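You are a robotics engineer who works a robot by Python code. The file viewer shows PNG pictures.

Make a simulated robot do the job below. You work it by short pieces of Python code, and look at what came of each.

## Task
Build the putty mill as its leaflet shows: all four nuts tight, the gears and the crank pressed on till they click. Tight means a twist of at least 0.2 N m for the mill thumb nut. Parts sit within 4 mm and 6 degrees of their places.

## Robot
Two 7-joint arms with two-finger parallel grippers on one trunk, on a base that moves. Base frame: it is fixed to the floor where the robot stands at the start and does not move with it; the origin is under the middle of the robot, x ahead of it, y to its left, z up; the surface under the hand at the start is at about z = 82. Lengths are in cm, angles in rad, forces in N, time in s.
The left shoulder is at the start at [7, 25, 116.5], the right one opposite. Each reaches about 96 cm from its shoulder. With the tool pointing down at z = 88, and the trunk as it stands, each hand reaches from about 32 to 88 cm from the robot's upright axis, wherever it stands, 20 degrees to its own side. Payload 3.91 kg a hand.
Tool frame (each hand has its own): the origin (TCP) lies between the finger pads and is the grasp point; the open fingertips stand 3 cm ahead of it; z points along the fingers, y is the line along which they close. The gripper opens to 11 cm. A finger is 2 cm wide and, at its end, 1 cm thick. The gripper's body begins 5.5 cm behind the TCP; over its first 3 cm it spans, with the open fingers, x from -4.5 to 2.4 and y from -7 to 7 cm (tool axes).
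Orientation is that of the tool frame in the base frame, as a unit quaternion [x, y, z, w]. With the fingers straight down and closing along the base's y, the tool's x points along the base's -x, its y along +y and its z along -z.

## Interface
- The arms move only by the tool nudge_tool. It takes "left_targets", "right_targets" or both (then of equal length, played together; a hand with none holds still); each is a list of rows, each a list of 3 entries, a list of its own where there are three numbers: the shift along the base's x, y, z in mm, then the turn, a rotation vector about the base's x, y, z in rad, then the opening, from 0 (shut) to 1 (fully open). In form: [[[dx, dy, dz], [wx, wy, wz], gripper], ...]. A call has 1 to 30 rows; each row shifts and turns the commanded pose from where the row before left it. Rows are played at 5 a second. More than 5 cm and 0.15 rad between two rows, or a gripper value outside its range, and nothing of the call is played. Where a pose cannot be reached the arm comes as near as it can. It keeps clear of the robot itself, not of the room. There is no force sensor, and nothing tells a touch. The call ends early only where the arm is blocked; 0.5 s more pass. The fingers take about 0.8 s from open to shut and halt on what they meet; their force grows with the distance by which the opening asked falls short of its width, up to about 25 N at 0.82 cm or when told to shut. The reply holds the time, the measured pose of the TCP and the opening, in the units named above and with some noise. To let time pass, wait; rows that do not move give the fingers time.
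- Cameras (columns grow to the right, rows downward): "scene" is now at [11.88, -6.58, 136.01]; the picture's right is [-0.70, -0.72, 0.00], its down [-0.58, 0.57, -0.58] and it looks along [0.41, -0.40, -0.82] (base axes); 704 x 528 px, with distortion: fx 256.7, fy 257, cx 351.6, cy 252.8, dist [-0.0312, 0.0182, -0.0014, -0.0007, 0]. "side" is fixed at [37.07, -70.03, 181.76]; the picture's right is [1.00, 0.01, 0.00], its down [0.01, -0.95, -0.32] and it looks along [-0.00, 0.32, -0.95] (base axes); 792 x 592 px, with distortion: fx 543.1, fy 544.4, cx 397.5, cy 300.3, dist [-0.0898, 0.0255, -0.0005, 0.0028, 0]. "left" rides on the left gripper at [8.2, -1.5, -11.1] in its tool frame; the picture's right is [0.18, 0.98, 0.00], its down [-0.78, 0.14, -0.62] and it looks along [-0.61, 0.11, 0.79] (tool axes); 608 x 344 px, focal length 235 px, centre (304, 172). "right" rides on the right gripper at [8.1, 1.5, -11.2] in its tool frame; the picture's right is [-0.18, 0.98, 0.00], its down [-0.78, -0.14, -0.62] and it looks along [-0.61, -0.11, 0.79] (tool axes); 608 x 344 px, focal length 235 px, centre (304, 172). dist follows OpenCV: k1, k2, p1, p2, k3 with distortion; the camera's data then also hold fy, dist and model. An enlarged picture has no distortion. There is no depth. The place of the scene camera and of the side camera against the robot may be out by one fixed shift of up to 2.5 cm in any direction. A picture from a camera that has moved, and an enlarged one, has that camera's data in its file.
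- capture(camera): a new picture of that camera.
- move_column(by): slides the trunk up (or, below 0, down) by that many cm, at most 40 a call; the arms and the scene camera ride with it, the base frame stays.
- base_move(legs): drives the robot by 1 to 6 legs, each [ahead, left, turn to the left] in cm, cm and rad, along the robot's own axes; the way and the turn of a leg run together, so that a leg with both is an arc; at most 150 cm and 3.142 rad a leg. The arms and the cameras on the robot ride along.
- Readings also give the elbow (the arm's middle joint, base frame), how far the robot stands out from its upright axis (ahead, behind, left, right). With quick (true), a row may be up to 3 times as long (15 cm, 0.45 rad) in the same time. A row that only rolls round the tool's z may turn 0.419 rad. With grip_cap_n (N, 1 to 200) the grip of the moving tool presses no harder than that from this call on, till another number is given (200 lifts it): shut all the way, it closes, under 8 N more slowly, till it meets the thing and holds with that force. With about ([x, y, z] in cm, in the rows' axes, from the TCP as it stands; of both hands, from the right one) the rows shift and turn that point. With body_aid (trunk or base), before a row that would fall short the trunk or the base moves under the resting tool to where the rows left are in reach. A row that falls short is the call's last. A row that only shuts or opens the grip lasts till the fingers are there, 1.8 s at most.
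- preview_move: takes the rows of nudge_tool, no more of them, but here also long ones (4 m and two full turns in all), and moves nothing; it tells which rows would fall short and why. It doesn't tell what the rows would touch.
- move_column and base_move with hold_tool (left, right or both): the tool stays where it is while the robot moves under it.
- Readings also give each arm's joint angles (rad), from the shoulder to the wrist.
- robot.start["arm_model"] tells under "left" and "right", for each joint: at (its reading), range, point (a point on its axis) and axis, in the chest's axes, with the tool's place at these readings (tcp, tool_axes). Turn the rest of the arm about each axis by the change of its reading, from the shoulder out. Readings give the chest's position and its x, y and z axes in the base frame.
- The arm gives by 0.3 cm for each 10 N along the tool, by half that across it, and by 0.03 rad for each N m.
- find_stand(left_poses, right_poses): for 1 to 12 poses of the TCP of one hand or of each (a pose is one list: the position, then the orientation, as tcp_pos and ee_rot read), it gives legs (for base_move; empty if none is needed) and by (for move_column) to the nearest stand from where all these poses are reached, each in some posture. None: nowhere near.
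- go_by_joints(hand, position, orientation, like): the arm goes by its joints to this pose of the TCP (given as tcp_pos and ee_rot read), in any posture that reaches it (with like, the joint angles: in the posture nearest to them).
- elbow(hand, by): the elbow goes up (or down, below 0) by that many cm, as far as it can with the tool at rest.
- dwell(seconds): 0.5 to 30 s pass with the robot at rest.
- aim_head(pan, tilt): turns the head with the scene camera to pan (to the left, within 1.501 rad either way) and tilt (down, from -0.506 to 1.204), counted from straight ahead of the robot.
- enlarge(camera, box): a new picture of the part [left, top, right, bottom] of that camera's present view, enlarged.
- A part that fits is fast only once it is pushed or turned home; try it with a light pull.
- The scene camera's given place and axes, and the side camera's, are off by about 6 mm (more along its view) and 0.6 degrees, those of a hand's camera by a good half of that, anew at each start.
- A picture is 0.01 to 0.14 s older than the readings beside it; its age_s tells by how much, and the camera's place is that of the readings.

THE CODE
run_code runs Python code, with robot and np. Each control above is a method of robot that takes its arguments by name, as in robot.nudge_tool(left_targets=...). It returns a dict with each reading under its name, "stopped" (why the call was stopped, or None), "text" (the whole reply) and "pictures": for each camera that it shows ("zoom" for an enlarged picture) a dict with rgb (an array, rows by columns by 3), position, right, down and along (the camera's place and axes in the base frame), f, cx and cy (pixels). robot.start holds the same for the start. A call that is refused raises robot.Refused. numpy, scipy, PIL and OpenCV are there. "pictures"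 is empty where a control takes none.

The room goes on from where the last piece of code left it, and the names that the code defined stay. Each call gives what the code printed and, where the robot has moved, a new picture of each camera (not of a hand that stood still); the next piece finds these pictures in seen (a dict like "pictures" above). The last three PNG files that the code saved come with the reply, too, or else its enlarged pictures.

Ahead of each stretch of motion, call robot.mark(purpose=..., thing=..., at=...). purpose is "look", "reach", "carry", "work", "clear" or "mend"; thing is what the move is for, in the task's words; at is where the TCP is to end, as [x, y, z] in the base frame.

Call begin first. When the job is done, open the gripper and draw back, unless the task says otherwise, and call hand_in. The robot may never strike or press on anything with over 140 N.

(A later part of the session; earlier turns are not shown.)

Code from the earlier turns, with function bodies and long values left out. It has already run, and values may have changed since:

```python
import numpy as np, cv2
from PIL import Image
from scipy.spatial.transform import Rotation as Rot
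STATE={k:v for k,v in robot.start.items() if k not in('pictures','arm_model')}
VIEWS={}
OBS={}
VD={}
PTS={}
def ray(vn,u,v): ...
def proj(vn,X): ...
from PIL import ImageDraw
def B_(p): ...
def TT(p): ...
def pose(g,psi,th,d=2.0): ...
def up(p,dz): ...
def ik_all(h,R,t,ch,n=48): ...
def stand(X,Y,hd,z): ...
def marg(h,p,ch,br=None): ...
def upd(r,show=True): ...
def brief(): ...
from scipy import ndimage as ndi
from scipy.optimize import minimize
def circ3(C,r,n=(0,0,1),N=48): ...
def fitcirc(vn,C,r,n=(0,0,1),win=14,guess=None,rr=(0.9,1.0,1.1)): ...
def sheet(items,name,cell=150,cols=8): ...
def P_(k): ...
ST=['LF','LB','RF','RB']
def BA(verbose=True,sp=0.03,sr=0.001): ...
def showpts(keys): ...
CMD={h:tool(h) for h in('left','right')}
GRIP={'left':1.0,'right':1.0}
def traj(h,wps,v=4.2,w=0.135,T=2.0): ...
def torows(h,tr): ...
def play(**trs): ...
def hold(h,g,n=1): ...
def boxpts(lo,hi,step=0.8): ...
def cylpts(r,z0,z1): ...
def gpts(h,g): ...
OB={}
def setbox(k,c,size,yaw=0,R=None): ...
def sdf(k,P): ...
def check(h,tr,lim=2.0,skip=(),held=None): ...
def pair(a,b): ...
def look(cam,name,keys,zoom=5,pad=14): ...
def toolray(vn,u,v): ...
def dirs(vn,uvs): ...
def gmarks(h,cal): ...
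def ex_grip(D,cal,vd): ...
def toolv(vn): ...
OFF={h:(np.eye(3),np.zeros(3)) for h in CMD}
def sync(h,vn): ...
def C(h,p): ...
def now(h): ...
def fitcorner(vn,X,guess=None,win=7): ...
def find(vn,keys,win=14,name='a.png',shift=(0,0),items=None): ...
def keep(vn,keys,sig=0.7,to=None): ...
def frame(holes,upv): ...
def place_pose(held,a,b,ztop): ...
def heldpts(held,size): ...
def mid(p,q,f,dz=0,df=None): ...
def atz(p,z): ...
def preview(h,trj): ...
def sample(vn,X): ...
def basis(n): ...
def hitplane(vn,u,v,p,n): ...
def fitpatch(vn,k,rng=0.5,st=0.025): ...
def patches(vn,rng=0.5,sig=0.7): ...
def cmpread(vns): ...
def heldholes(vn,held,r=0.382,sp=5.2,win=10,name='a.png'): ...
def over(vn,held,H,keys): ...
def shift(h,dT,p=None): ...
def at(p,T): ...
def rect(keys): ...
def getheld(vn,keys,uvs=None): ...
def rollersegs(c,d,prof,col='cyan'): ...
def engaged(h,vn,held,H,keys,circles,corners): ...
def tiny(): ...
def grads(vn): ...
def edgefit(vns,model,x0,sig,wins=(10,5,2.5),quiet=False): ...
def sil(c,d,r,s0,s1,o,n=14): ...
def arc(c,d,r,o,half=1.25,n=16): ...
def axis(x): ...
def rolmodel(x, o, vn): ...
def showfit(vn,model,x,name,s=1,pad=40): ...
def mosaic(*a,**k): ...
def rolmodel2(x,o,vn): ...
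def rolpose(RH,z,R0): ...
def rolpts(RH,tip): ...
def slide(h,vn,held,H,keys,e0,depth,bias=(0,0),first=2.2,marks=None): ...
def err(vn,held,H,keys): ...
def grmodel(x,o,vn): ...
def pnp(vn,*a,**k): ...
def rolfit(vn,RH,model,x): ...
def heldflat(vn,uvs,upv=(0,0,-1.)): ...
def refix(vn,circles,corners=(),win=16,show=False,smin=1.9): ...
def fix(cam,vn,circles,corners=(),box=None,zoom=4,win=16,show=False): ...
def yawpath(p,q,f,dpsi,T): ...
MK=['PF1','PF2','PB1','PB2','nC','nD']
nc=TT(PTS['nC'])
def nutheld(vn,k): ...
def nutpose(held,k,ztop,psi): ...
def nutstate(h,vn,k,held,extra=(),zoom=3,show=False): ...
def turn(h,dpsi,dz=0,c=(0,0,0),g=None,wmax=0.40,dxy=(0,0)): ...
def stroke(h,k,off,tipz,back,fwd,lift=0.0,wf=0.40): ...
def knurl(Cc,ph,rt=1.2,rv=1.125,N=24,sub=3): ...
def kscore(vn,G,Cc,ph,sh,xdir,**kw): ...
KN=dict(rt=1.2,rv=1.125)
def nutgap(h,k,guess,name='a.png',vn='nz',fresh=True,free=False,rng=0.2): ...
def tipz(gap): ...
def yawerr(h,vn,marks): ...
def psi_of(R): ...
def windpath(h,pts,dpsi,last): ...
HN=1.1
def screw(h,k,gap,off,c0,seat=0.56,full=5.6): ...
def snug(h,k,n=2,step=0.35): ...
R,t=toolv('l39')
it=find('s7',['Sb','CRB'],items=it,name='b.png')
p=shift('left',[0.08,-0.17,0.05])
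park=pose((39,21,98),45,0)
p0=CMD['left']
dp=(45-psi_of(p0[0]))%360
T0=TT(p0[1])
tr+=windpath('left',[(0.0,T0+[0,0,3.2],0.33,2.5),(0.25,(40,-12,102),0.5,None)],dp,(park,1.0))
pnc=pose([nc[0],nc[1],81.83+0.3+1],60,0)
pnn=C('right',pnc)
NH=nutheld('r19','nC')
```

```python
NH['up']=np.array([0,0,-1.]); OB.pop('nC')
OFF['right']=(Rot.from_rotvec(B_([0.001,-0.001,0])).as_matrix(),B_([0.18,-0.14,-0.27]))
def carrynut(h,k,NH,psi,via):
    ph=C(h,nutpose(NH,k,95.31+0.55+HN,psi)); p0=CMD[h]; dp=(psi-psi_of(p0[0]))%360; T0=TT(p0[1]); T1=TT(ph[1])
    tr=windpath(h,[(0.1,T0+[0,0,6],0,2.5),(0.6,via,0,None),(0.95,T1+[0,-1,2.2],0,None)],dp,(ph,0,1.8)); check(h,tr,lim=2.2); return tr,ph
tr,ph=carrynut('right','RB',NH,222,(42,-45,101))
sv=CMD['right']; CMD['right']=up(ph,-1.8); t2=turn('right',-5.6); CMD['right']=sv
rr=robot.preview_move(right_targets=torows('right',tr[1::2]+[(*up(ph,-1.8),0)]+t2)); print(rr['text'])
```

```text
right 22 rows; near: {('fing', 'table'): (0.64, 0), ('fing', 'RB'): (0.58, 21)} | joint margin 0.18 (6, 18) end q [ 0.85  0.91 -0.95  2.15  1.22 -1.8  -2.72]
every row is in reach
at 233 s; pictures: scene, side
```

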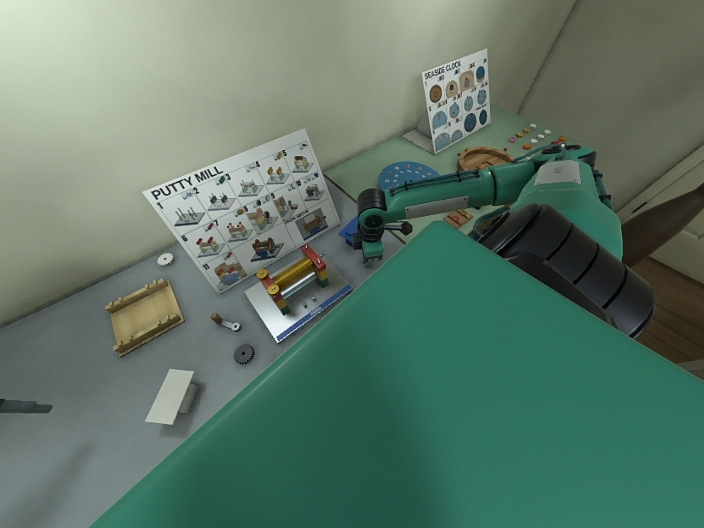

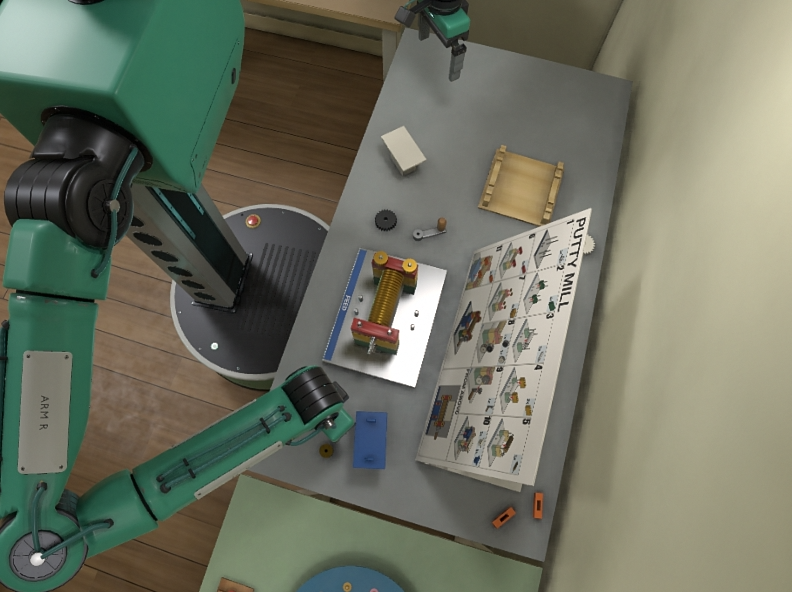

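```python
tr,ph=carrynut('right','RB',NH,227,(42,-45,101))
robot.mark(purpose='carry',thing='mill thumb nut',at=list(up(ph,-1.8)[1]))
r=play(right=tr)
MK=['PF1','PF2','PB1','PB2','nD']
fix('right','r20',MK+['LB','LF','RF'],['Sb','Sd'],box=[0,0,608,230],zoom=4,win=18,show=True)
N2=heldholes('r20',NH,r=0.335); over('r20',N2,HN,['RB']); sync('right','r20')
def knurlheld(vn0,held,name='c.png'):
    h=VIEWS[vn0]['cam']; vn='nz'; mosaic(h,(270,115,345,165),6,vn); VD[vn]=VD.get(vn0,np.zeros(6)); I=VIEWS[vn]['rgb'].astype(float)
    G=[(ndi.gaussian_filter(I[...,i],0.9,order=(0,1)),ndi.gaussian_filter(I[...,i],0.9,order=(1,0))) for i in range(3)]
    R,t=toolv(vn); H0=held['holes'][0]@R.T+t; o=ray(vn,0,0)[0]; d=(H0-o)/np.linalg.norm(H0-o)
    sc=lambda x: kscore(vn,G,H0+d*x[0],x[1],x[2:4],R[:,0],**KN)
    x0=np.array(max(([dz,ph,0,0] for dz in np.arange(-.2,.21,.05) for ph in np.arange(0,np.pi/12,np.pi/96)),key=sc),float)
    x=minimize(lambda x:-sc(x),x0,method='Nelder-Mead',options=dict(initial_simplex=np.vstack([x0,x0+np.diag([.05,.02,.5,.5])]),xatol=1e-3,fatol=1e-4)).x; print('depth by knurl size mm',round(x[0]*10,2),'px shift',x[2:],'score',sc(x))
knurlheld('r20',N2)
```

```text
right 23 rows; near: {('fing', 'table'): (0.63, 0), ('fing', 'RB'): (0.58, 22)} | joint margin 0.18 (6, 19) end q [ 0.85  0.91 -0.95  2.15  1.23 -1.8  -2.81]
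t 238.8 right tcpT [ 45.24 -34.85  99.13] err mm [-2.04  1.16  2.04] mrad [-3.1  4.4  4.7] w 2.26 q [ 0.95  0.95 -1.06  2.17  1.27 -1.75 -2.77] chest z 125.88
r20 pnp 7 pts, median err 0.19 [] [-0.3 -0.4  0.3] [ 0.9 -1.1  0.3]
    ['L16', 'L20', 'L21', 'FEED', 'PB1', 'LB', 'LF']
slip mm (tool) [[-0.01, -0.0, -0.0]] spacing 0.0
RB bottom hole - stud top mm [-0.17  0.13  4.52]
tilt mrad [ 1.9 -0.1]
offset cmd-true mm [ 1.91 -1.53 -1.73] mrad [ 0.9 -2.9 -2.5]
depth by knurl size mm -0.95 px shift [ 0.223 -0.124] score 7.033974705049687
at 239 s; pictures: scene, right, side, b.png, a.png, t.png
```

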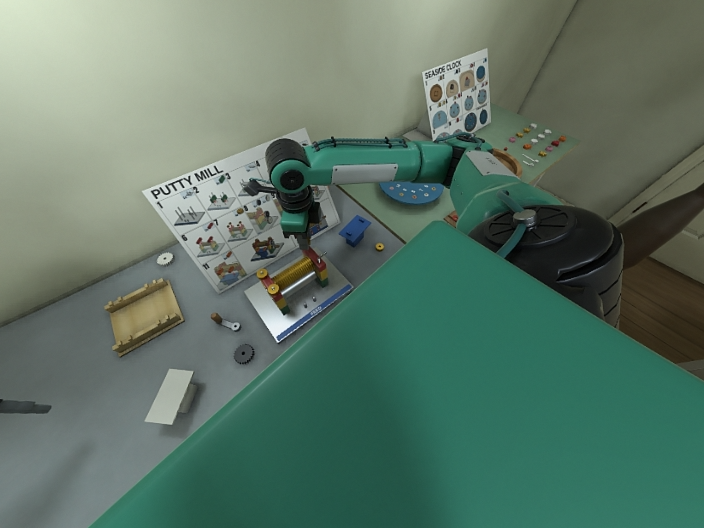

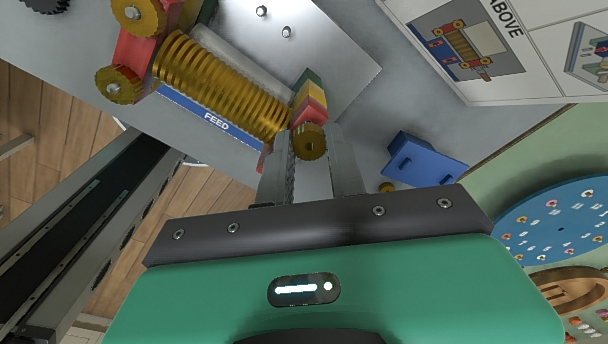

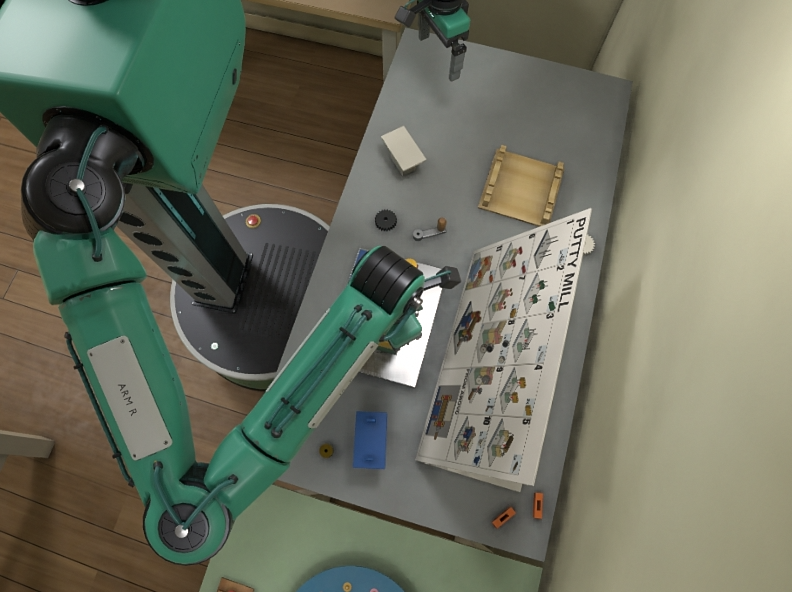

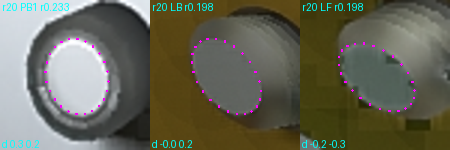

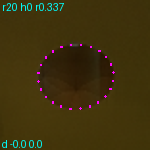

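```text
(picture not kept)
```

```python
o,d=toolray('r20',*proj('r20',N2['holes'][0]@toolv('r20')[0].T+toolv('r20')[1])); N2['holes']=N2['holes']-d*0.05
e0,_=err('r20',N2,HN,['RB']); print(e0)
r=play(right=traj('right',[(shift('right',[-e0[0],-e0[1],-0.2]),0,0.3),(shift('right',[-e0[0],-e0[1],-0.75]),0,0.3),(shift('right',[-e0[0],-e0[1],-(e0[2]+1.39)]),0,0.4)],T=1.5))
Q=nutstate('right','r21','RB',N2,['LF','LB','RB','RF']); gap,rel,x=nutgap('right','RB',0.13)
import io,contextlib
def quietfix(h,vn,marks):
    with contextlib.redirect_stdout(io.StringIO()): fix(h,vn,marks,['Sb','Sd'],box=[0,0,608,230],zoom=3,win=16)
    return len([1 for (v,k) in OBS if v==vn])
NOFF={}
def stroke(h,k,off,tipz,back,fwd,wf=0.40):
    off=NOFF.get(h,off); tg=np.r_[PTS[k][:2],tipz+3]; d=TT(tg+B_(off)-CMD[h][1])
    a=[(CMD[h][0],CMD[h][1],0.31)]+turn(h,back,d[2],g=0.31,dxy=d[:2])
    r=robot.nudge_tool(**{h+'_targets':torows(h,a)}); upd(r,False); CMD[h]=a[-1][:2]; GRIP[h]=0.31
    if r.get('stopped'): print(r['text']); return False
    n=quietfix(h,'tmp',MK+ST); R,t=toolv('tmp'); e=TT(t-tg); NOFF[h]=TT(CMD[h][1]-t)
    for kk in[kk for kk in OBS if kk[0]=='tmp']: OBS.pop(kk)
    print('  regrip: %d marks, hand off target mm'%n,np.round(e*10,1),'j7',STATE[h+'_joint angles'][6])
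    if n<4 or np.abs(e).max()>0.45: print('doubtful'); return False
    a=[]
    if np.abs(e).max()>0.07: p=shift(h,-e); a=[(*p,0.31),(*p,0.0)]
    else: a=hold(h,0.0)
    r=robot.nudge_tool(**{h+'_targets':torows(h,a)}); upd(r,False); CMD[h]=a[-1][:2]; GRIP[h]=0.0
    r=play(**{h:turn(h,-fwd,-fwd/(2*np.pi)*0.07,wmax=wf)})
    return not r.get('stopped') and STATE[h+'_gripper_width']<2.6
def tipz(gap): return max(95.31-gap-HN+0.3,94.08)
```

```text
[0.003 0.03  0.494]
t 240.5 right tcpT [ 45.18 -35.03  97.28] err mm [-2.66 -0.37  2.38] mrad [-3.1  4.4 -1.1] w 2.26 q [ 0.92  0.95 -1.08  2.16  1.24 -1.72 -2.78] chest z 125.88
r21 pnp 7 pts, median err 0.26 [] [ 1.3  1.8 -0. ] [ 0.4 -0.2  2.2]
    ['L16', 'L20', 'L21', 'PB1', 'LF', 'LB', 'RB']
hand-held top z 95.105 xy [-0.46 -0.41] | on-axis top z 95.172 (bottom 12.39 mm under tip) side miss 0.06 mm r 0.297 px [ 0.2 -1.5]
offset cmd-true mm [ 2.31 -1.11 -2.56] mrad [ 0.5 -6.   0.4]
tip 1.70 mm above nut; knurl phase world 10.0, in hand 8.2 deg; side -0.12 mm; scores 7.5 5.1 []
at 240 s; pictures: scene, right, side, t.png, a.png
```

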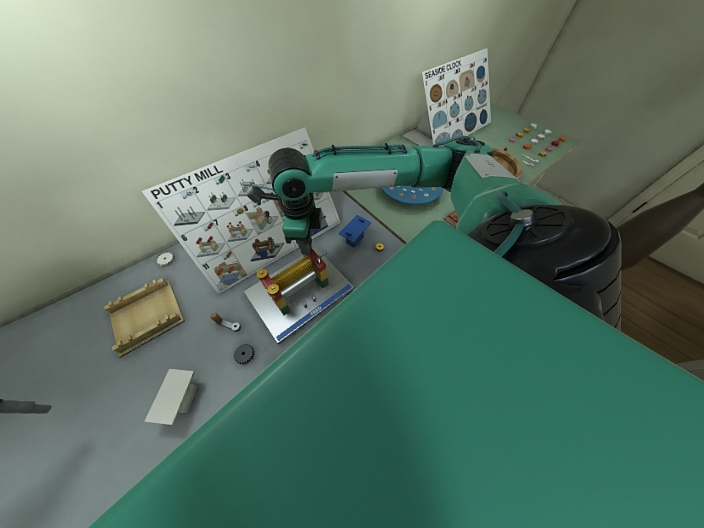

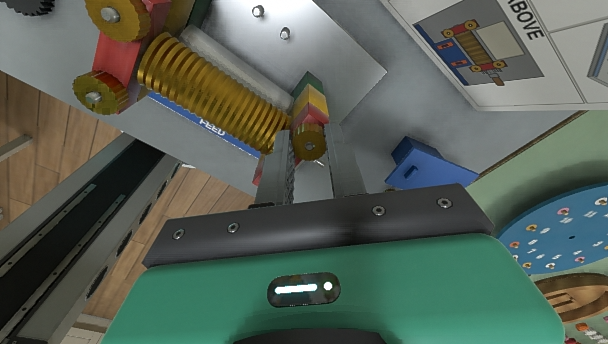

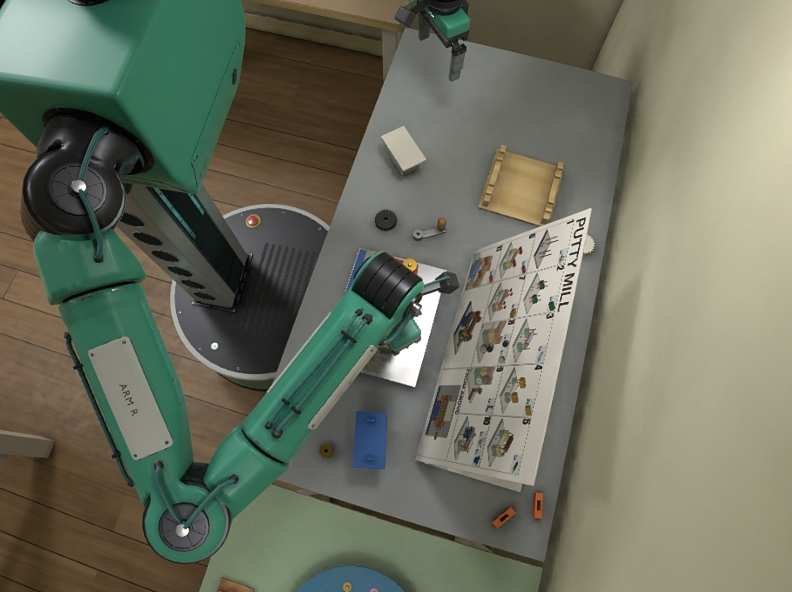

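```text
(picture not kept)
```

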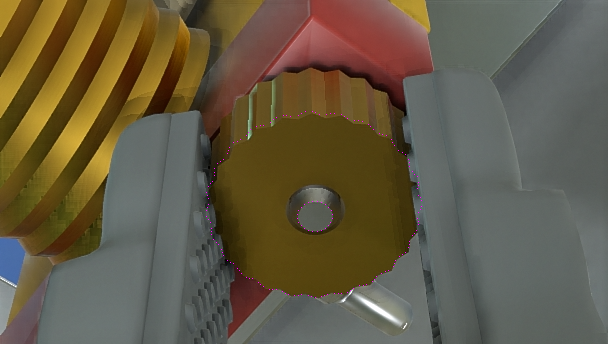

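```python
NOFF['right']=np.array([0.2,-0.14,-0.19])
gap,ok=screw('right','RB',0.15,None,(-0.11,-0.03,2.7),seat=0.555)
print(gap,ok)
```

```text
t 243.8 right tcpT [ 45.08 -34.91  97.18] err mm [-3.    0.35  2.38] mrad [-8.2  1.7 -1.9] w 2.26 q [ 0.78  0.89 -0.9   2.16  1.17 -1.83  2.78] chest z 125.88
tip 2.42 mm above nut; knurl phase world 3.5, in hand 7.5 deg; side -0.00 mm; scores 9.0 4.8 []
  regrip: 7 marks, hand off target mm [ 0.7 -0.3 -0.3] j7 -2.742
t 251.7 right tcpT [ 45.17 -34.75  97.23] err mm [-1.02  2.53  1.87] mrad [-0.   5.4 -1.9] w 2.23 q [ 0.77  0.89 -0.89  2.16  1.17 -1.82  2.78] chest z 125.91
tip 3.33 mm above nut; knurl phase world 1.1, in hand 5.1 deg; side -0.02 mm; scores 8.5 4.4 []
  regrip: 7 marks, hand off target mm [0.5 0.7 1.4] j7 -2.738
t 259.8 right tcpT [ 45.13 -35.14  97.11] err mm [-0.98 -0.59  2.96] mrad [-5.4  2.  -1.9] w 2.21 q [ 0.77  0.9  -0.9   2.16  1.17 -1.82  2.78] chest z 125.97
tip 4.12 mm above nut; knurl phase world 2.0, in hand 6.0 deg; side 0.06 mm; scores 8.1 4.6 []
  regrip: 9 marks, hand off target mm [-0.2 -0.5  0.7] j7 -2.742
t 267.7 right tcpT [ 45.14 -35.14  97.14] err mm [-0.86 -0.66  4.05] mrad [-3.8  0.7 -6.3] w 2.24 q [ 0.78  0.9  -0.91  2.16  1.17 -1.82  2.79] chest z 126.01
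tip 6.10 mm above nut; knurl phase world 3.8, in hand 8.1 deg; side 0.01 mm; scores 4.6 1.4 []
remaining rad 0
  regrip: 9 marks, hand off target mm [-1.2  1.1  0.1] j7 1.908
t 270.8 right tcpT [ 45.16 -34.9   97.15] err mm [-2.16  2.36  4.54] mrad [-2.9  1.6  4.3] w 2.26 q [ 0.85  0.93 -1.    2.16  1.2  -1.76  1.99] chest z 126.2
tip 5.20 mm above nut; knurl phase world 1.7, in hand 4.6 deg; side -0.02 mm; scores 7.4 5.5 []
0.5196113023872377 True
at 271 s; pictures: scene, right, side, t.png, a.png
```

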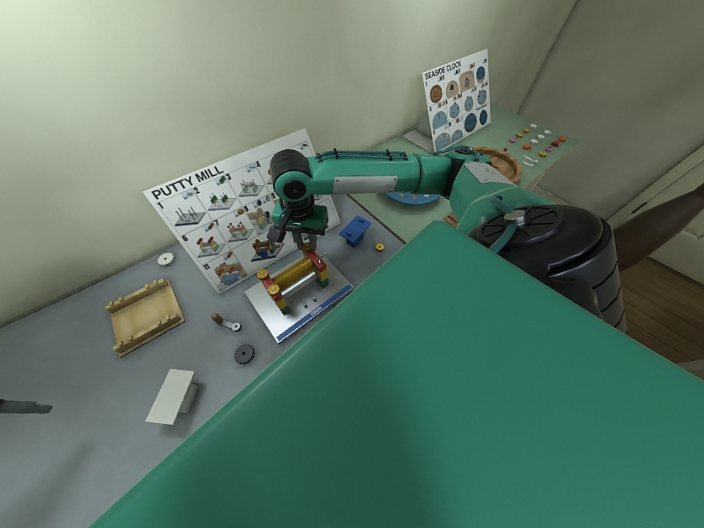

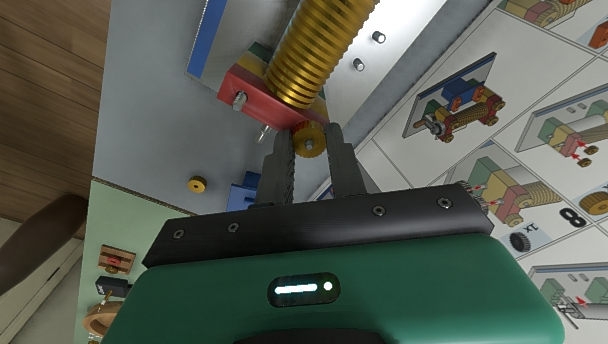

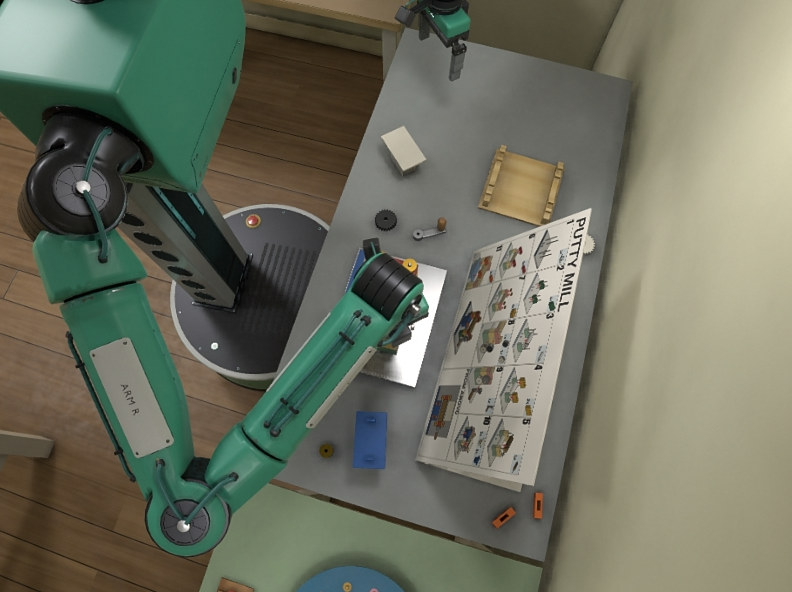

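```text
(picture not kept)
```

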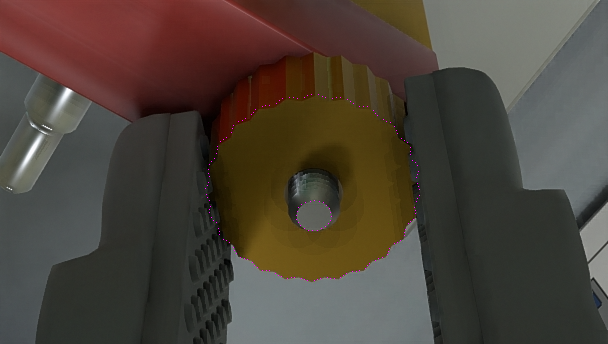

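```python
_nutgap=nutgap
def nutgap(h,k,guess,name='a.png',vn='nz',fresh=True,free=False,rng=0.2):
    if fresh: mosaic(h,(270,118,345,170),6,vn); VD.pop(vn,None)
    I=VIEWS[vn]['rgb'].astype(float); G=[(ndi.gaussian_filter(I[...,i],0.9,order=(0,1)),ndi.gaussian_filter(I[...,i],0.9,order=(1,0))) for i in range(3)]
    R,t=toolv(vn); xd,yd=R[:,0],R[:,1]; Cc=PTS[k]-[0,0,guess]
    # knurl first (it is large and unambiguous), then the stud tip near where it must be
    cand=[(kscore(vn,G,Cc,ph,np.array([du,dv]),xd,**KN),ph,du,dv) for du in range(-21,22,3) for dv in range(-21,22,3) for ph in np.arange(0,np.pi/12,np.pi/36)]
    best=None
    for c0 in sorted(cand)[-4:]:
        x0=np.array(c0[1:],float); o=minimize(lambda x:-kscore(vn,G,Cc,x[0],x[1:],xd,**KN),x0,method='Nelder-Mead',options=dict(initial_simplex=np.vstack([x0,x0+np.diag([.04,1.5,1.5])]),xatol=1e-2,fatol=1e-4))
        if best is None or o.fun<best.fun: best=o
    ph,sh=best.x[0],best.x[1:]; uc=proj(vn,Cc)+sh
    Ft=fitcirc(vn,PTS[k],0.198,win=5,guess=proj(vn,PTS[k])+sh,rr=(1.0,))
    zs=np.arange(-0.3,1.0,0.001); U=proj(vn,Cc+np.outer(zs,[0,0,1]))+sh; i=np.linalg.norm(U-Ft['uv'],axis=1).argmin(); rel=np.rad2deg(ph-np.arctan2(xd[1],xd[0]))%15
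    print('tip %.2f mm above nut; knurl phase world %.1f, in hand %.1f deg; miss %.1f px; scores %.1f %.1f'%(zs[i]*10,np.rad2deg(ph)%15,rel,np.linalg.norm(U[i]-Ft['uv']),Ft['score'],-best.fun))
    im=Image.fromarray(VIEWS[vn]['rgb']); d=ImageDraw.Draw(im)
    for q in list(proj(vn,knurl(Cc,ph,**KN)[0])+sh)+list(Ft['uv']+Ft['E'][::2]): d.point(tuple(q),fill='magenta')
    im.save(name); return zs[i],rel,None
gap,rel,x=nutgap('right','RB',0.52)
rem=(0.555-gap)*20*np.pi; print(rem)
ok=stroke('right','RB',None,tipz(gap),rem+0.15,rem); gap,rel,x=nutgap('right','RB',0.555)
def snug(h,k,steps=(0.3,0.3)):
    for st in steps:
        play(**{h:turn(h,-st,wmax=0.07)}); gap,rel,x=nutgap(h,k,0.555)
        if STATE[h+'_gripper_width']>2.6: break
if ok: snug('right','RB')
```

```text
tip 5.18 mm above nut; knurl phase world 1.9, in hand 4.8 deg; miss 0.3 px; scores 7.5 5.7
2.324778563656407
  regrip: 11 marks, hand off target mm [ 0.9 -2.2 -0.2] j7 -0.443
t 275.8 right tcpT [ 45.26 -34.84  97.15] err mm [-0.3   0.71  4.6 ] mrad [-5.3 -0.1 -6. ] w 2.24 q [ 0.85  0.92 -1.    2.16  1.19 -1.76  1.86] chest z 126.17
tip 5.49 mm above nut; knurl phase world 11.2, in hand 6.0 deg; miss 0.1 px; scores 6.4 6.4
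t 277.5 right tcpT [ 45.26 -34.84  97.15] err mm [-0.3   0.71  4.6 ] mrad [-6.6  3.1 -7.1] w 2.24 q [ 0.83  0.92 -0.98  2.16  1.19 -1.77  2.15] chest z 126.19
tip 5.35 mm above nut; knurl phase world 9.2, in hand 6.2 deg; miss 0.2 px; scores 9.8 6.1
t 278.9 right tcpT [ 45.26 -34.84  97.15] err mm [-0.3   0.71  4.6 ] mrad [-5.5  1.2  4.6] w 2.24 q [ 0.8   0.9  -0.95  2.16  1.18 -1.8   2.44] chest z 126.19
tip 5.38 mm above nut; knurl phase world 7.7, in hand 6.3 deg; miss 0.0 px; scores 12.5 8.6
at 279 s; pictures: scene, right, side, t.png, a.png
```

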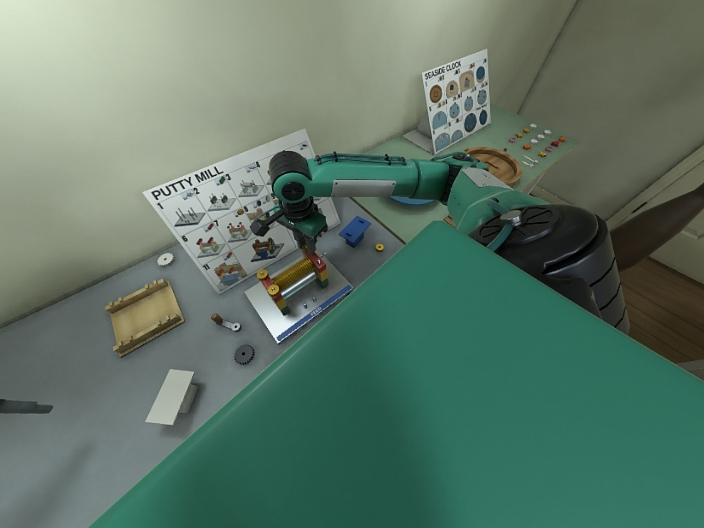

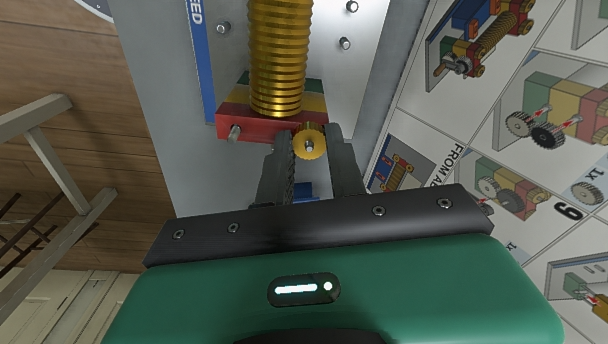

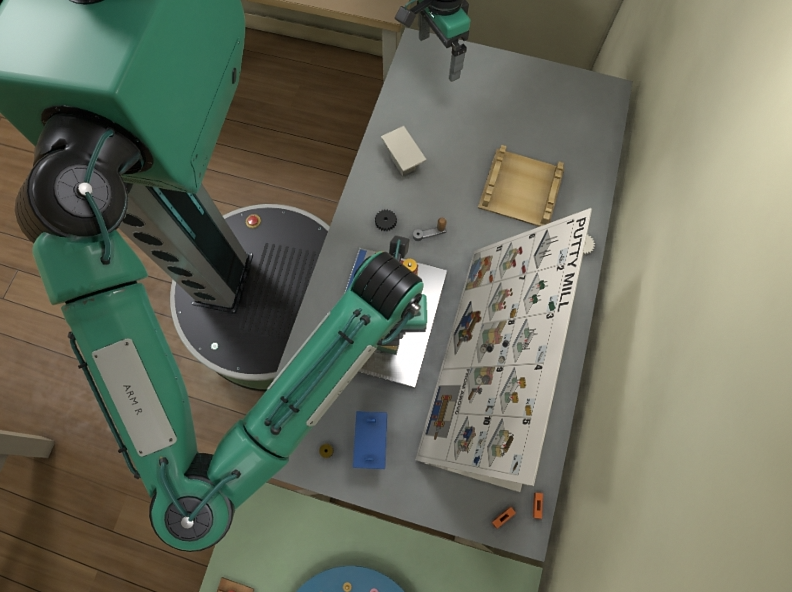

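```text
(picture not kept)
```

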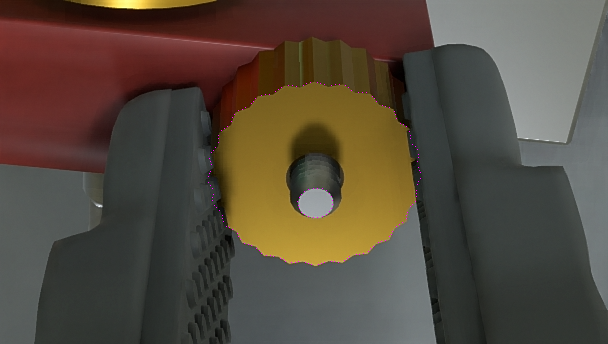

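```python
snug('right','RB',steps=(0.2,0.2))
```

```text
t 279.9 right tcpT [ 45.25 -34.83  97.14] err mm [-0.45  0.88  4.5 ] mrad [-5.4  1.7 10.6] w 2.24 q [ 0.78  0.9  -0.92  2.16  1.17 -1.81  2.63] chest z 126.19
tip 5.40 mm above nut; knurl phase world 12.6, in hand 7.6 deg; miss 0.1 px; scores 10.9 7.5
t 281.1 right tcpT [ 45.25 -34.81  97.14] err mm [-0.38  1.    4.5 ] mrad [-5.1 -0.7  6.5] w 2.24 q [ 0.78  0.89 -0.92  2.16  1.17 -1.82  2.82] chest z 125.84
tip 5.58 mm above nut; knurl phase world 2.0, in hand 8.4 deg; miss 0.3 px; scores 8.3 4.7
at 281 s; pictures: scene, right, side, t.png, a.png
```

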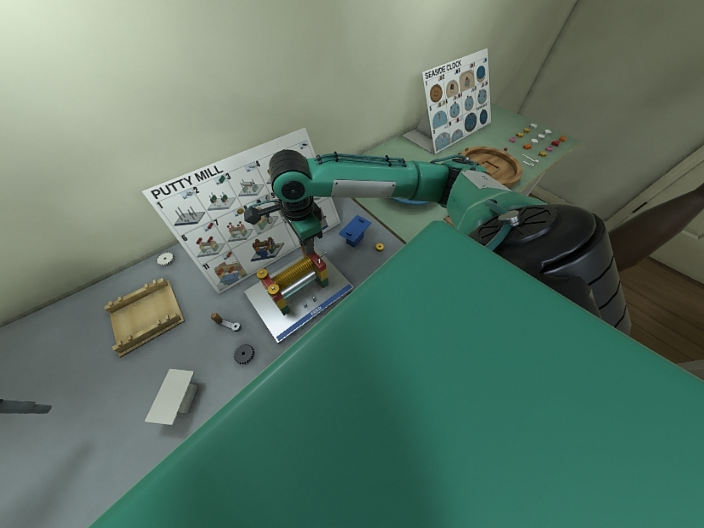

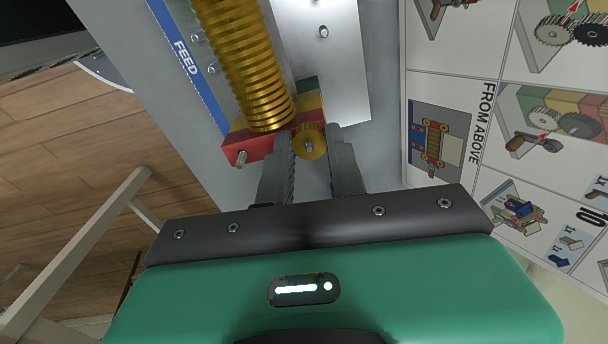

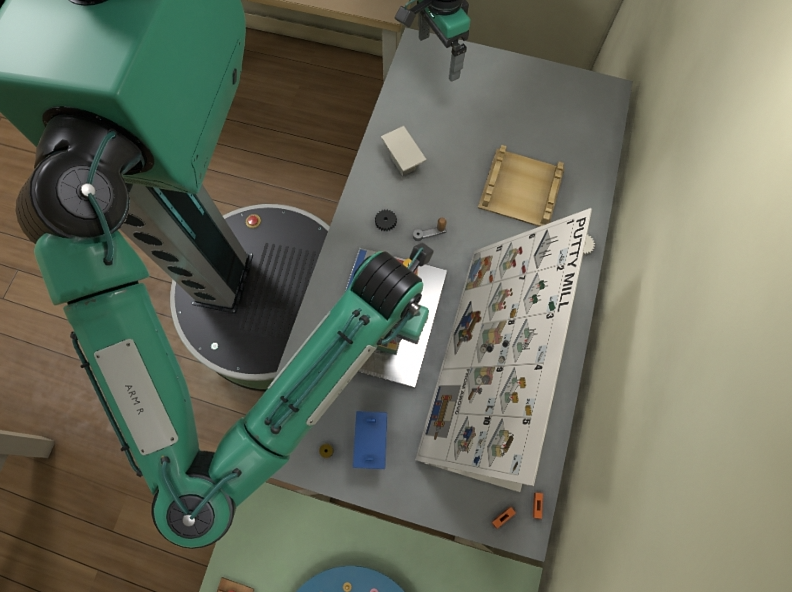

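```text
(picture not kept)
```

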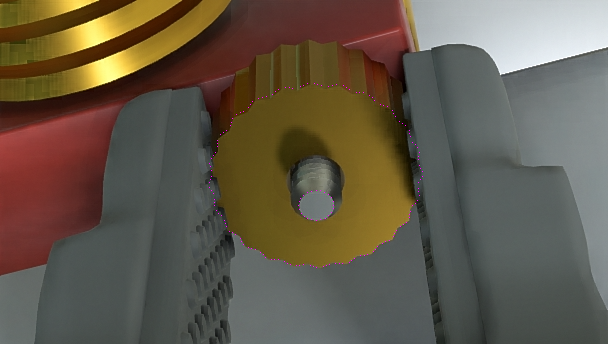

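```python
ok=stroke('right','RB',None,tipz(0.555),1.2,0.5,wf=0.09); gap,rel,x=nutgap('right','RB',0.555)
if ok: snug('right','RB',steps=(0.13,0.13))
```

```text
regrip: 12 marks, hand off target mm [-1.2  1.6  1.1] j7 1.66
t 285.2 right tcpT [ 45.16 -35.01  97.05] err mm [-2.45  0.63  4.45] mrad [-5.5  0.5 17.3] w 2.26 q [ 0.83  0.92 -0.98  2.16  1.19 -1.77  2.13] chest z 125.91
tip 5.51 mm above nut; knurl phase world 12.9, in hand 8.7 deg; miss 0.2 px; scores 8.7 5.5
t 286.1 right tcpT [ 45.12 -34.97  97.12] err mm [-2.87  1.04  5.15] mrad [-2.   3.6 20.1] w 2.25 q [ 0.82  0.92 -0.96  2.15  1.19 -1.78  2.25] chest z 125.91
tip 5.45 mm above nut; knurl phase world 7.7, in hand 10.7 deg; miss 0.1 px; scores 11.0 6.4
t 287.0 right tcpT [ 45.1  -34.97  97.12] err mm [-3.09  1.08  5.15] mrad [-7.2  2.1  9.8] w 2.34 q [ 0.81  0.91 -0.95  2.16  1.18 -1.79  2.39] chest z 125.92
tip 5.46 mm above nut; knurl phase world 7.1, in hand 3.0 deg; miss 0.2 px; scores 12.6 6.9
at 287 s; pictures: scene, right, side, t.png, a.png
```

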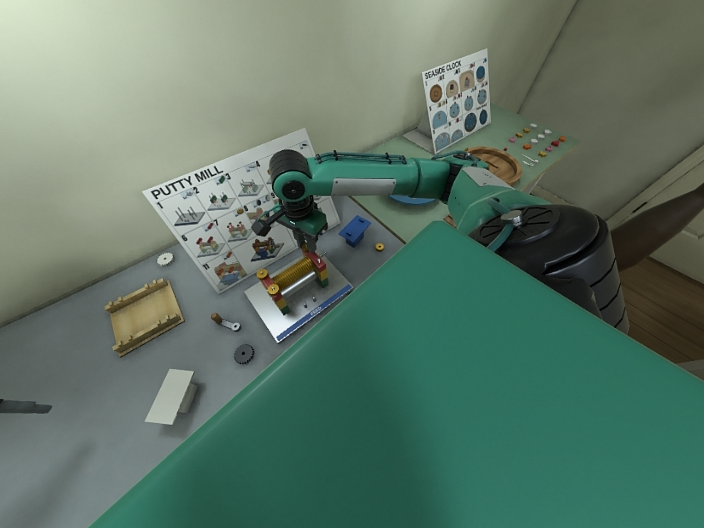

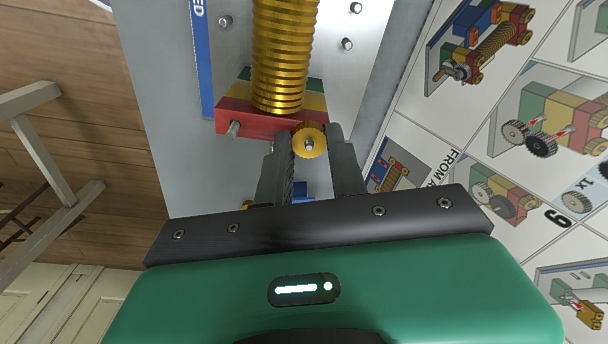

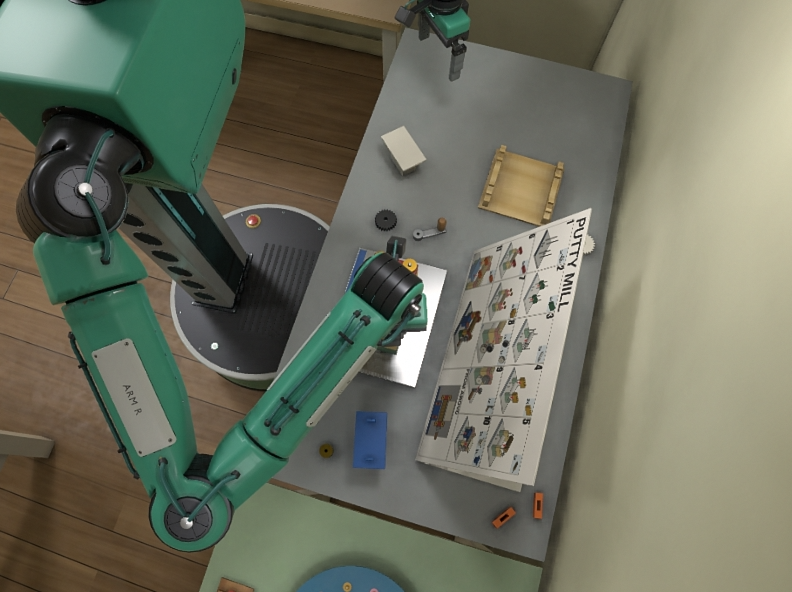

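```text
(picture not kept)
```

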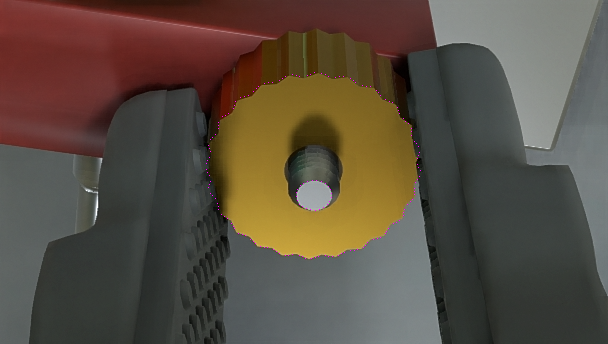

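```python
setbox('nRB',(*TT(PTS['RB'])[:2],94.2),(2.5,2.5,1.1))
nd=TT(PTS['nD']); OFF['right']=(Rot.from_rotvec(B_([0.003,0.001,0])).as_matrix(),B_([0.22,-0.17,-0.33]))
pn=pose([nd[0],nd[1],81.83+0.3+1],80,0); hv=up(C('right',pn),4.8); p0=CMD['right']; dp=(80-psi_of(p0[0]))%360; print(dp); T0=TT(p0[1])
tr=hold('right',0.33); GRIP['right']=0.33
tr+=windpath('right',[(0.0,T0+[0,0,3.2],0.33,2.5),(0.35,(43,-44,101),0.36,None),(0.8,(39.3,-55,96),0.38,None)],dp,(hv,0.36))
check('right',tr,lim=2.2,skip=('RB','nRB')); check('right',[(*pn,0.34)],lim=2.2)
robot.mark(purpose='clear',thing='mill thumb nut',at=list(up(p0,3)[1]))
r=play(right=tr[:1])
robot.mark(purpose='reach',thing='mill thumb nut',at=list(pn[1]))
r=play(right=tr[1:])
fix('right','r22',['nD'],['Sb','tcor'],box=[100,0,608,200],zoom=3,win=22,show=True); sync('right','r22')
```

```text
151.51098837731115
right 23 rows; near: {('fing', 'RF'): (1.75, 0), ('fing', 'Y2'): (2.18, 0), ('fing', 'rolG'): (1.0, 0), ('fing', 'axG'): (1.58, 0), ('fing', 'R2'): (0.01, 0), ('fing', 'BT'): (1.75, 22)} | joint margin 0.20 (6, 3) end q [ 0.57  1.5  -1.05  2.11  1.26 -1.19 -0.66]
right 1 rows; near: {('body', 'BT'): (2.13, 0), ('fing', 'table'): (0.28, 0), ('fing', 'nD'): (0.41, 0), ('fing', 'BT'): (1.92, 0)} | joint margin 0.46 (4, 0) end q [ 0.6   1.44 -1.18  2.06  1.18 -1.12 -0.63]
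t 287.7 right tcpT [ 45.3  -35.04  96.97] err mm [-1.04  0.39  3.65] mrad [-0.2 -1.7 -0.1] w 3.66 q [ 0.8   0.91 -0.95  2.16  1.18 -1.78  2.4 ] chest z 125.91
t 292.7 right tcpT [ 39.27 -56.08  90.09] err mm [-2.44 -0.82  4.9 ] mrad [ 2.3  7.7 -0.1] w 3.98 q [ 0.59  1.51 -1.06  2.13  1.26 -1.2  -0.65] chest z 126.02
r22 pnp 1 pts, median err 0.02 [] [ 0.1 -0.5 -0.2] [-0.7 -0.1 -0.2]
    ['nD']
offset cmd-true mm [ 2.9  -0.55 -4.31] mrad [ 1.2 -1.9  0.9]
at 293 s; pictures: scene, right, side, t.png, b.png
```

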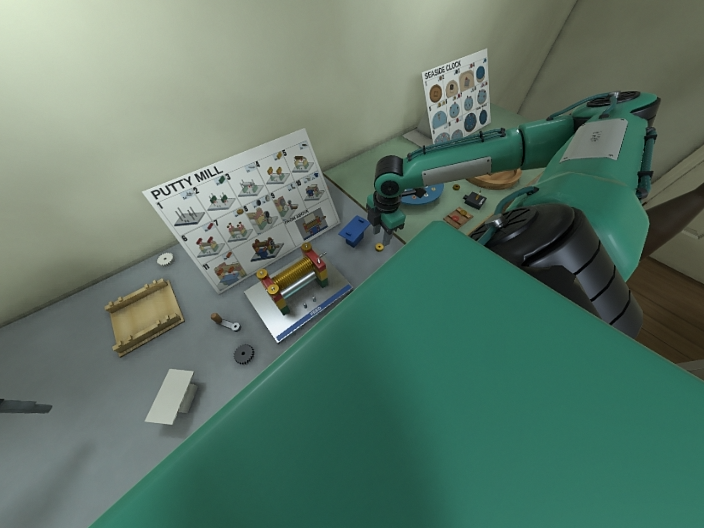

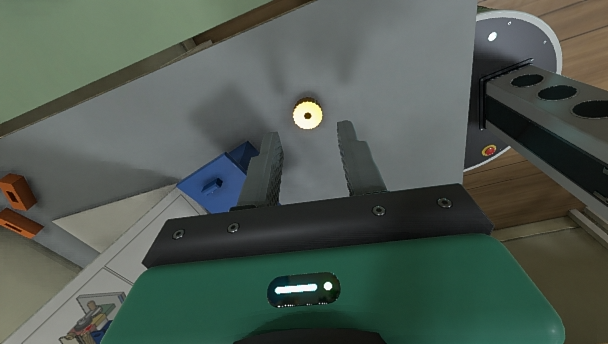

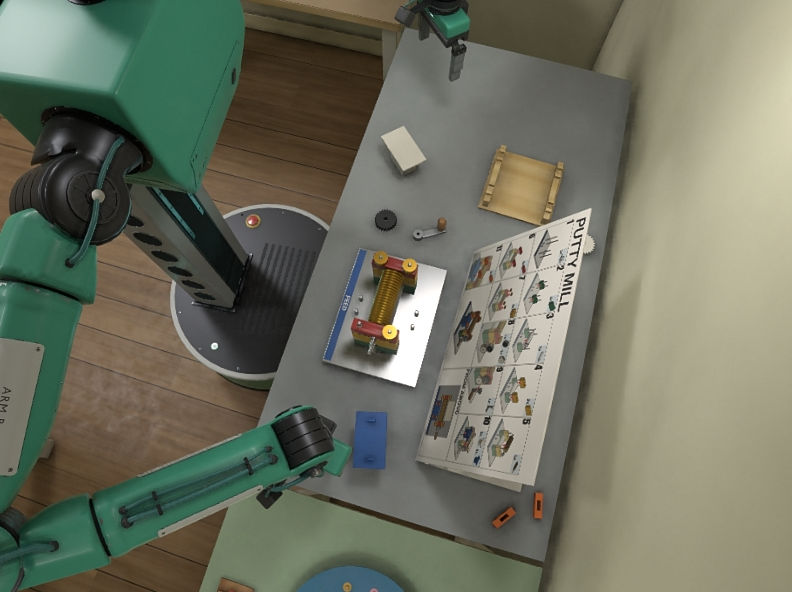

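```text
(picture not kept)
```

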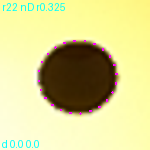

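```python
pnn=C('right',pn); pnn=up(pnn,0.03)
r=play(right=traj('right',[(pnn,0.34,2.0)])+[(*pnn,0.0)])
mosaic('right',[270,110,345,170],5,'r23'); NH=nutheld('r23','nD'); NH['up']=np.array([0,0,-1.]); OB.pop('nD')
OFF['right']=(Rot.from_rotvec(B_([0.002,-0.002,0])).as_matrix(),B_([0.2,-0.1,-0.4]))
tr,ph=carrynut('right','RF',NH,232,(40.5,-47,100))
sv=CMD['right']; CMD['right']=up(ph,-1.8); t2=turn('right',-5.6); CMD['right']=sv
rr=robot.preview_move(right_targets=torows('right',tr[1::2]+[(*up(ph,-1.8),0)]+t2)); print(rr['text'])
if rr['text'].startswith('every'):
    robot.mark(purpose='carry',thing='mill thumb nut',at=list(up(ph,-1.8)[1]))
    r=play(right=tr); MK=['PF1','PF2','PB1','PB2']
    fix('right','r24',MK+['LB','LF','RB'],['Sb','Sd'],box=[0,0,608,230],zoom=4,win=18,show=True)
    N2=heldholes('r24',NH,r=0.335); over('r24',N2,HN,['RF']); sync('right','r24'); knurlheld('r24',N2)
```

```text
t 294.5 right tcpT [ 39.47 -55.84  85.11] err mm [-1.19  0.41  3.81] mrad [ 1.8 -0.8  0.7] w 2.36 q [ 0.53  1.45 -1.1   2.07  1.18 -1.13 -0.63] chest z 126.02
{'holes': array([[ 0.029, -0.022,  2.287]]), 'up': array([-0.004, -0.003, -1.   ])} [-0.008  0.123  0.   ]
right 21 rows; near: {('fing', 'table'): (0.56, 0), ('fing', 'RF'): (0.5, 20)} | joint margin 0.20 (4, 17) end q [ 0.91  1.01 -1.09  2.3   1.26 -1.72 -2.77]
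every row is in reach
t 299.1 right tcpT [ 40.03 -34.96  99.25] err mm [-1.25  0.84  4.03] mrad [-0.3  3.1  3.4] w 2.36 q [ 0.97  1.02 -1.13  2.32  1.29 -1.71 -2.75] chest z 125.81
r24 pnp 6 pts, median err 0.27 [] [ 2.3  1.4 -0.4] [-0.3 -0.1  0.5]
    ['L20', 'L21', 'FEED', 'PF1', 'PF2', 'RB']
slip mm (tool) [[-0.05, -0.04, 0.0]] spacing 0.0
RF bottom hole - stud top mm [1.   0.5  5.62]
tilt mrad [ 2.2 -1.9]
offset cmd-true mm [ 0.86 -1.45 -4.11] mrad [ 0.1 -4.2 -2.8]
depth by knurl size mm 0.45 px shift [ 0.317 -0.548] score 6.2569046435107145
at 299 s; pictures: scene, right, side, b.png, a.png, t.png
```

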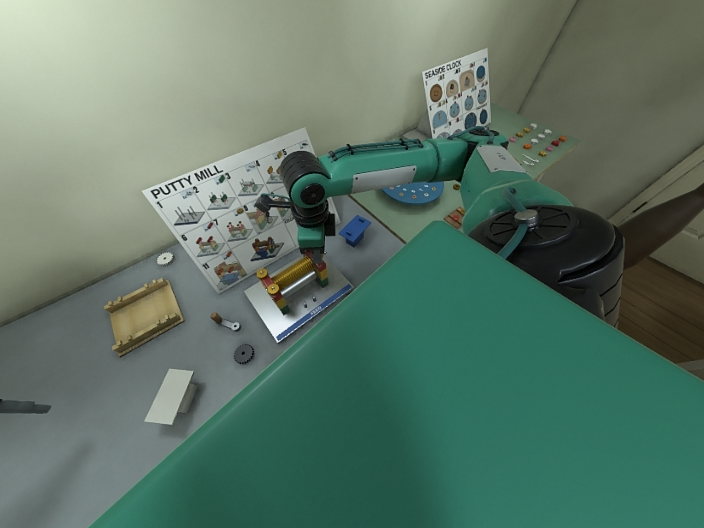

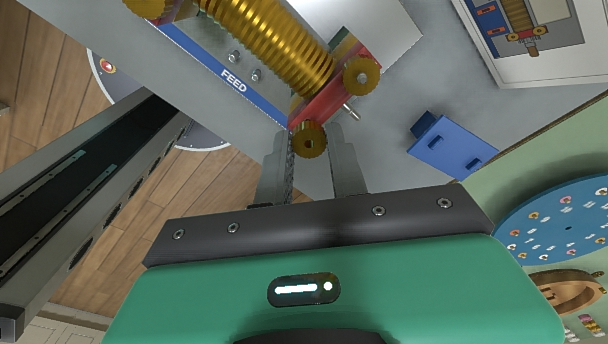

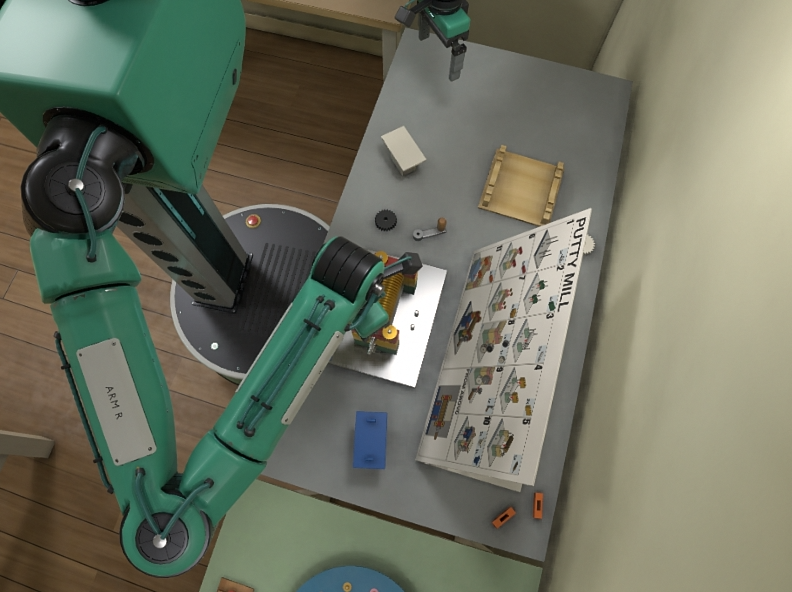

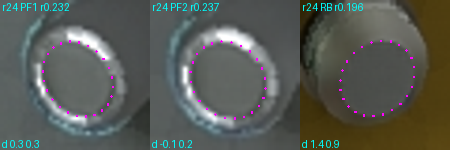

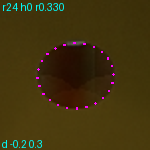

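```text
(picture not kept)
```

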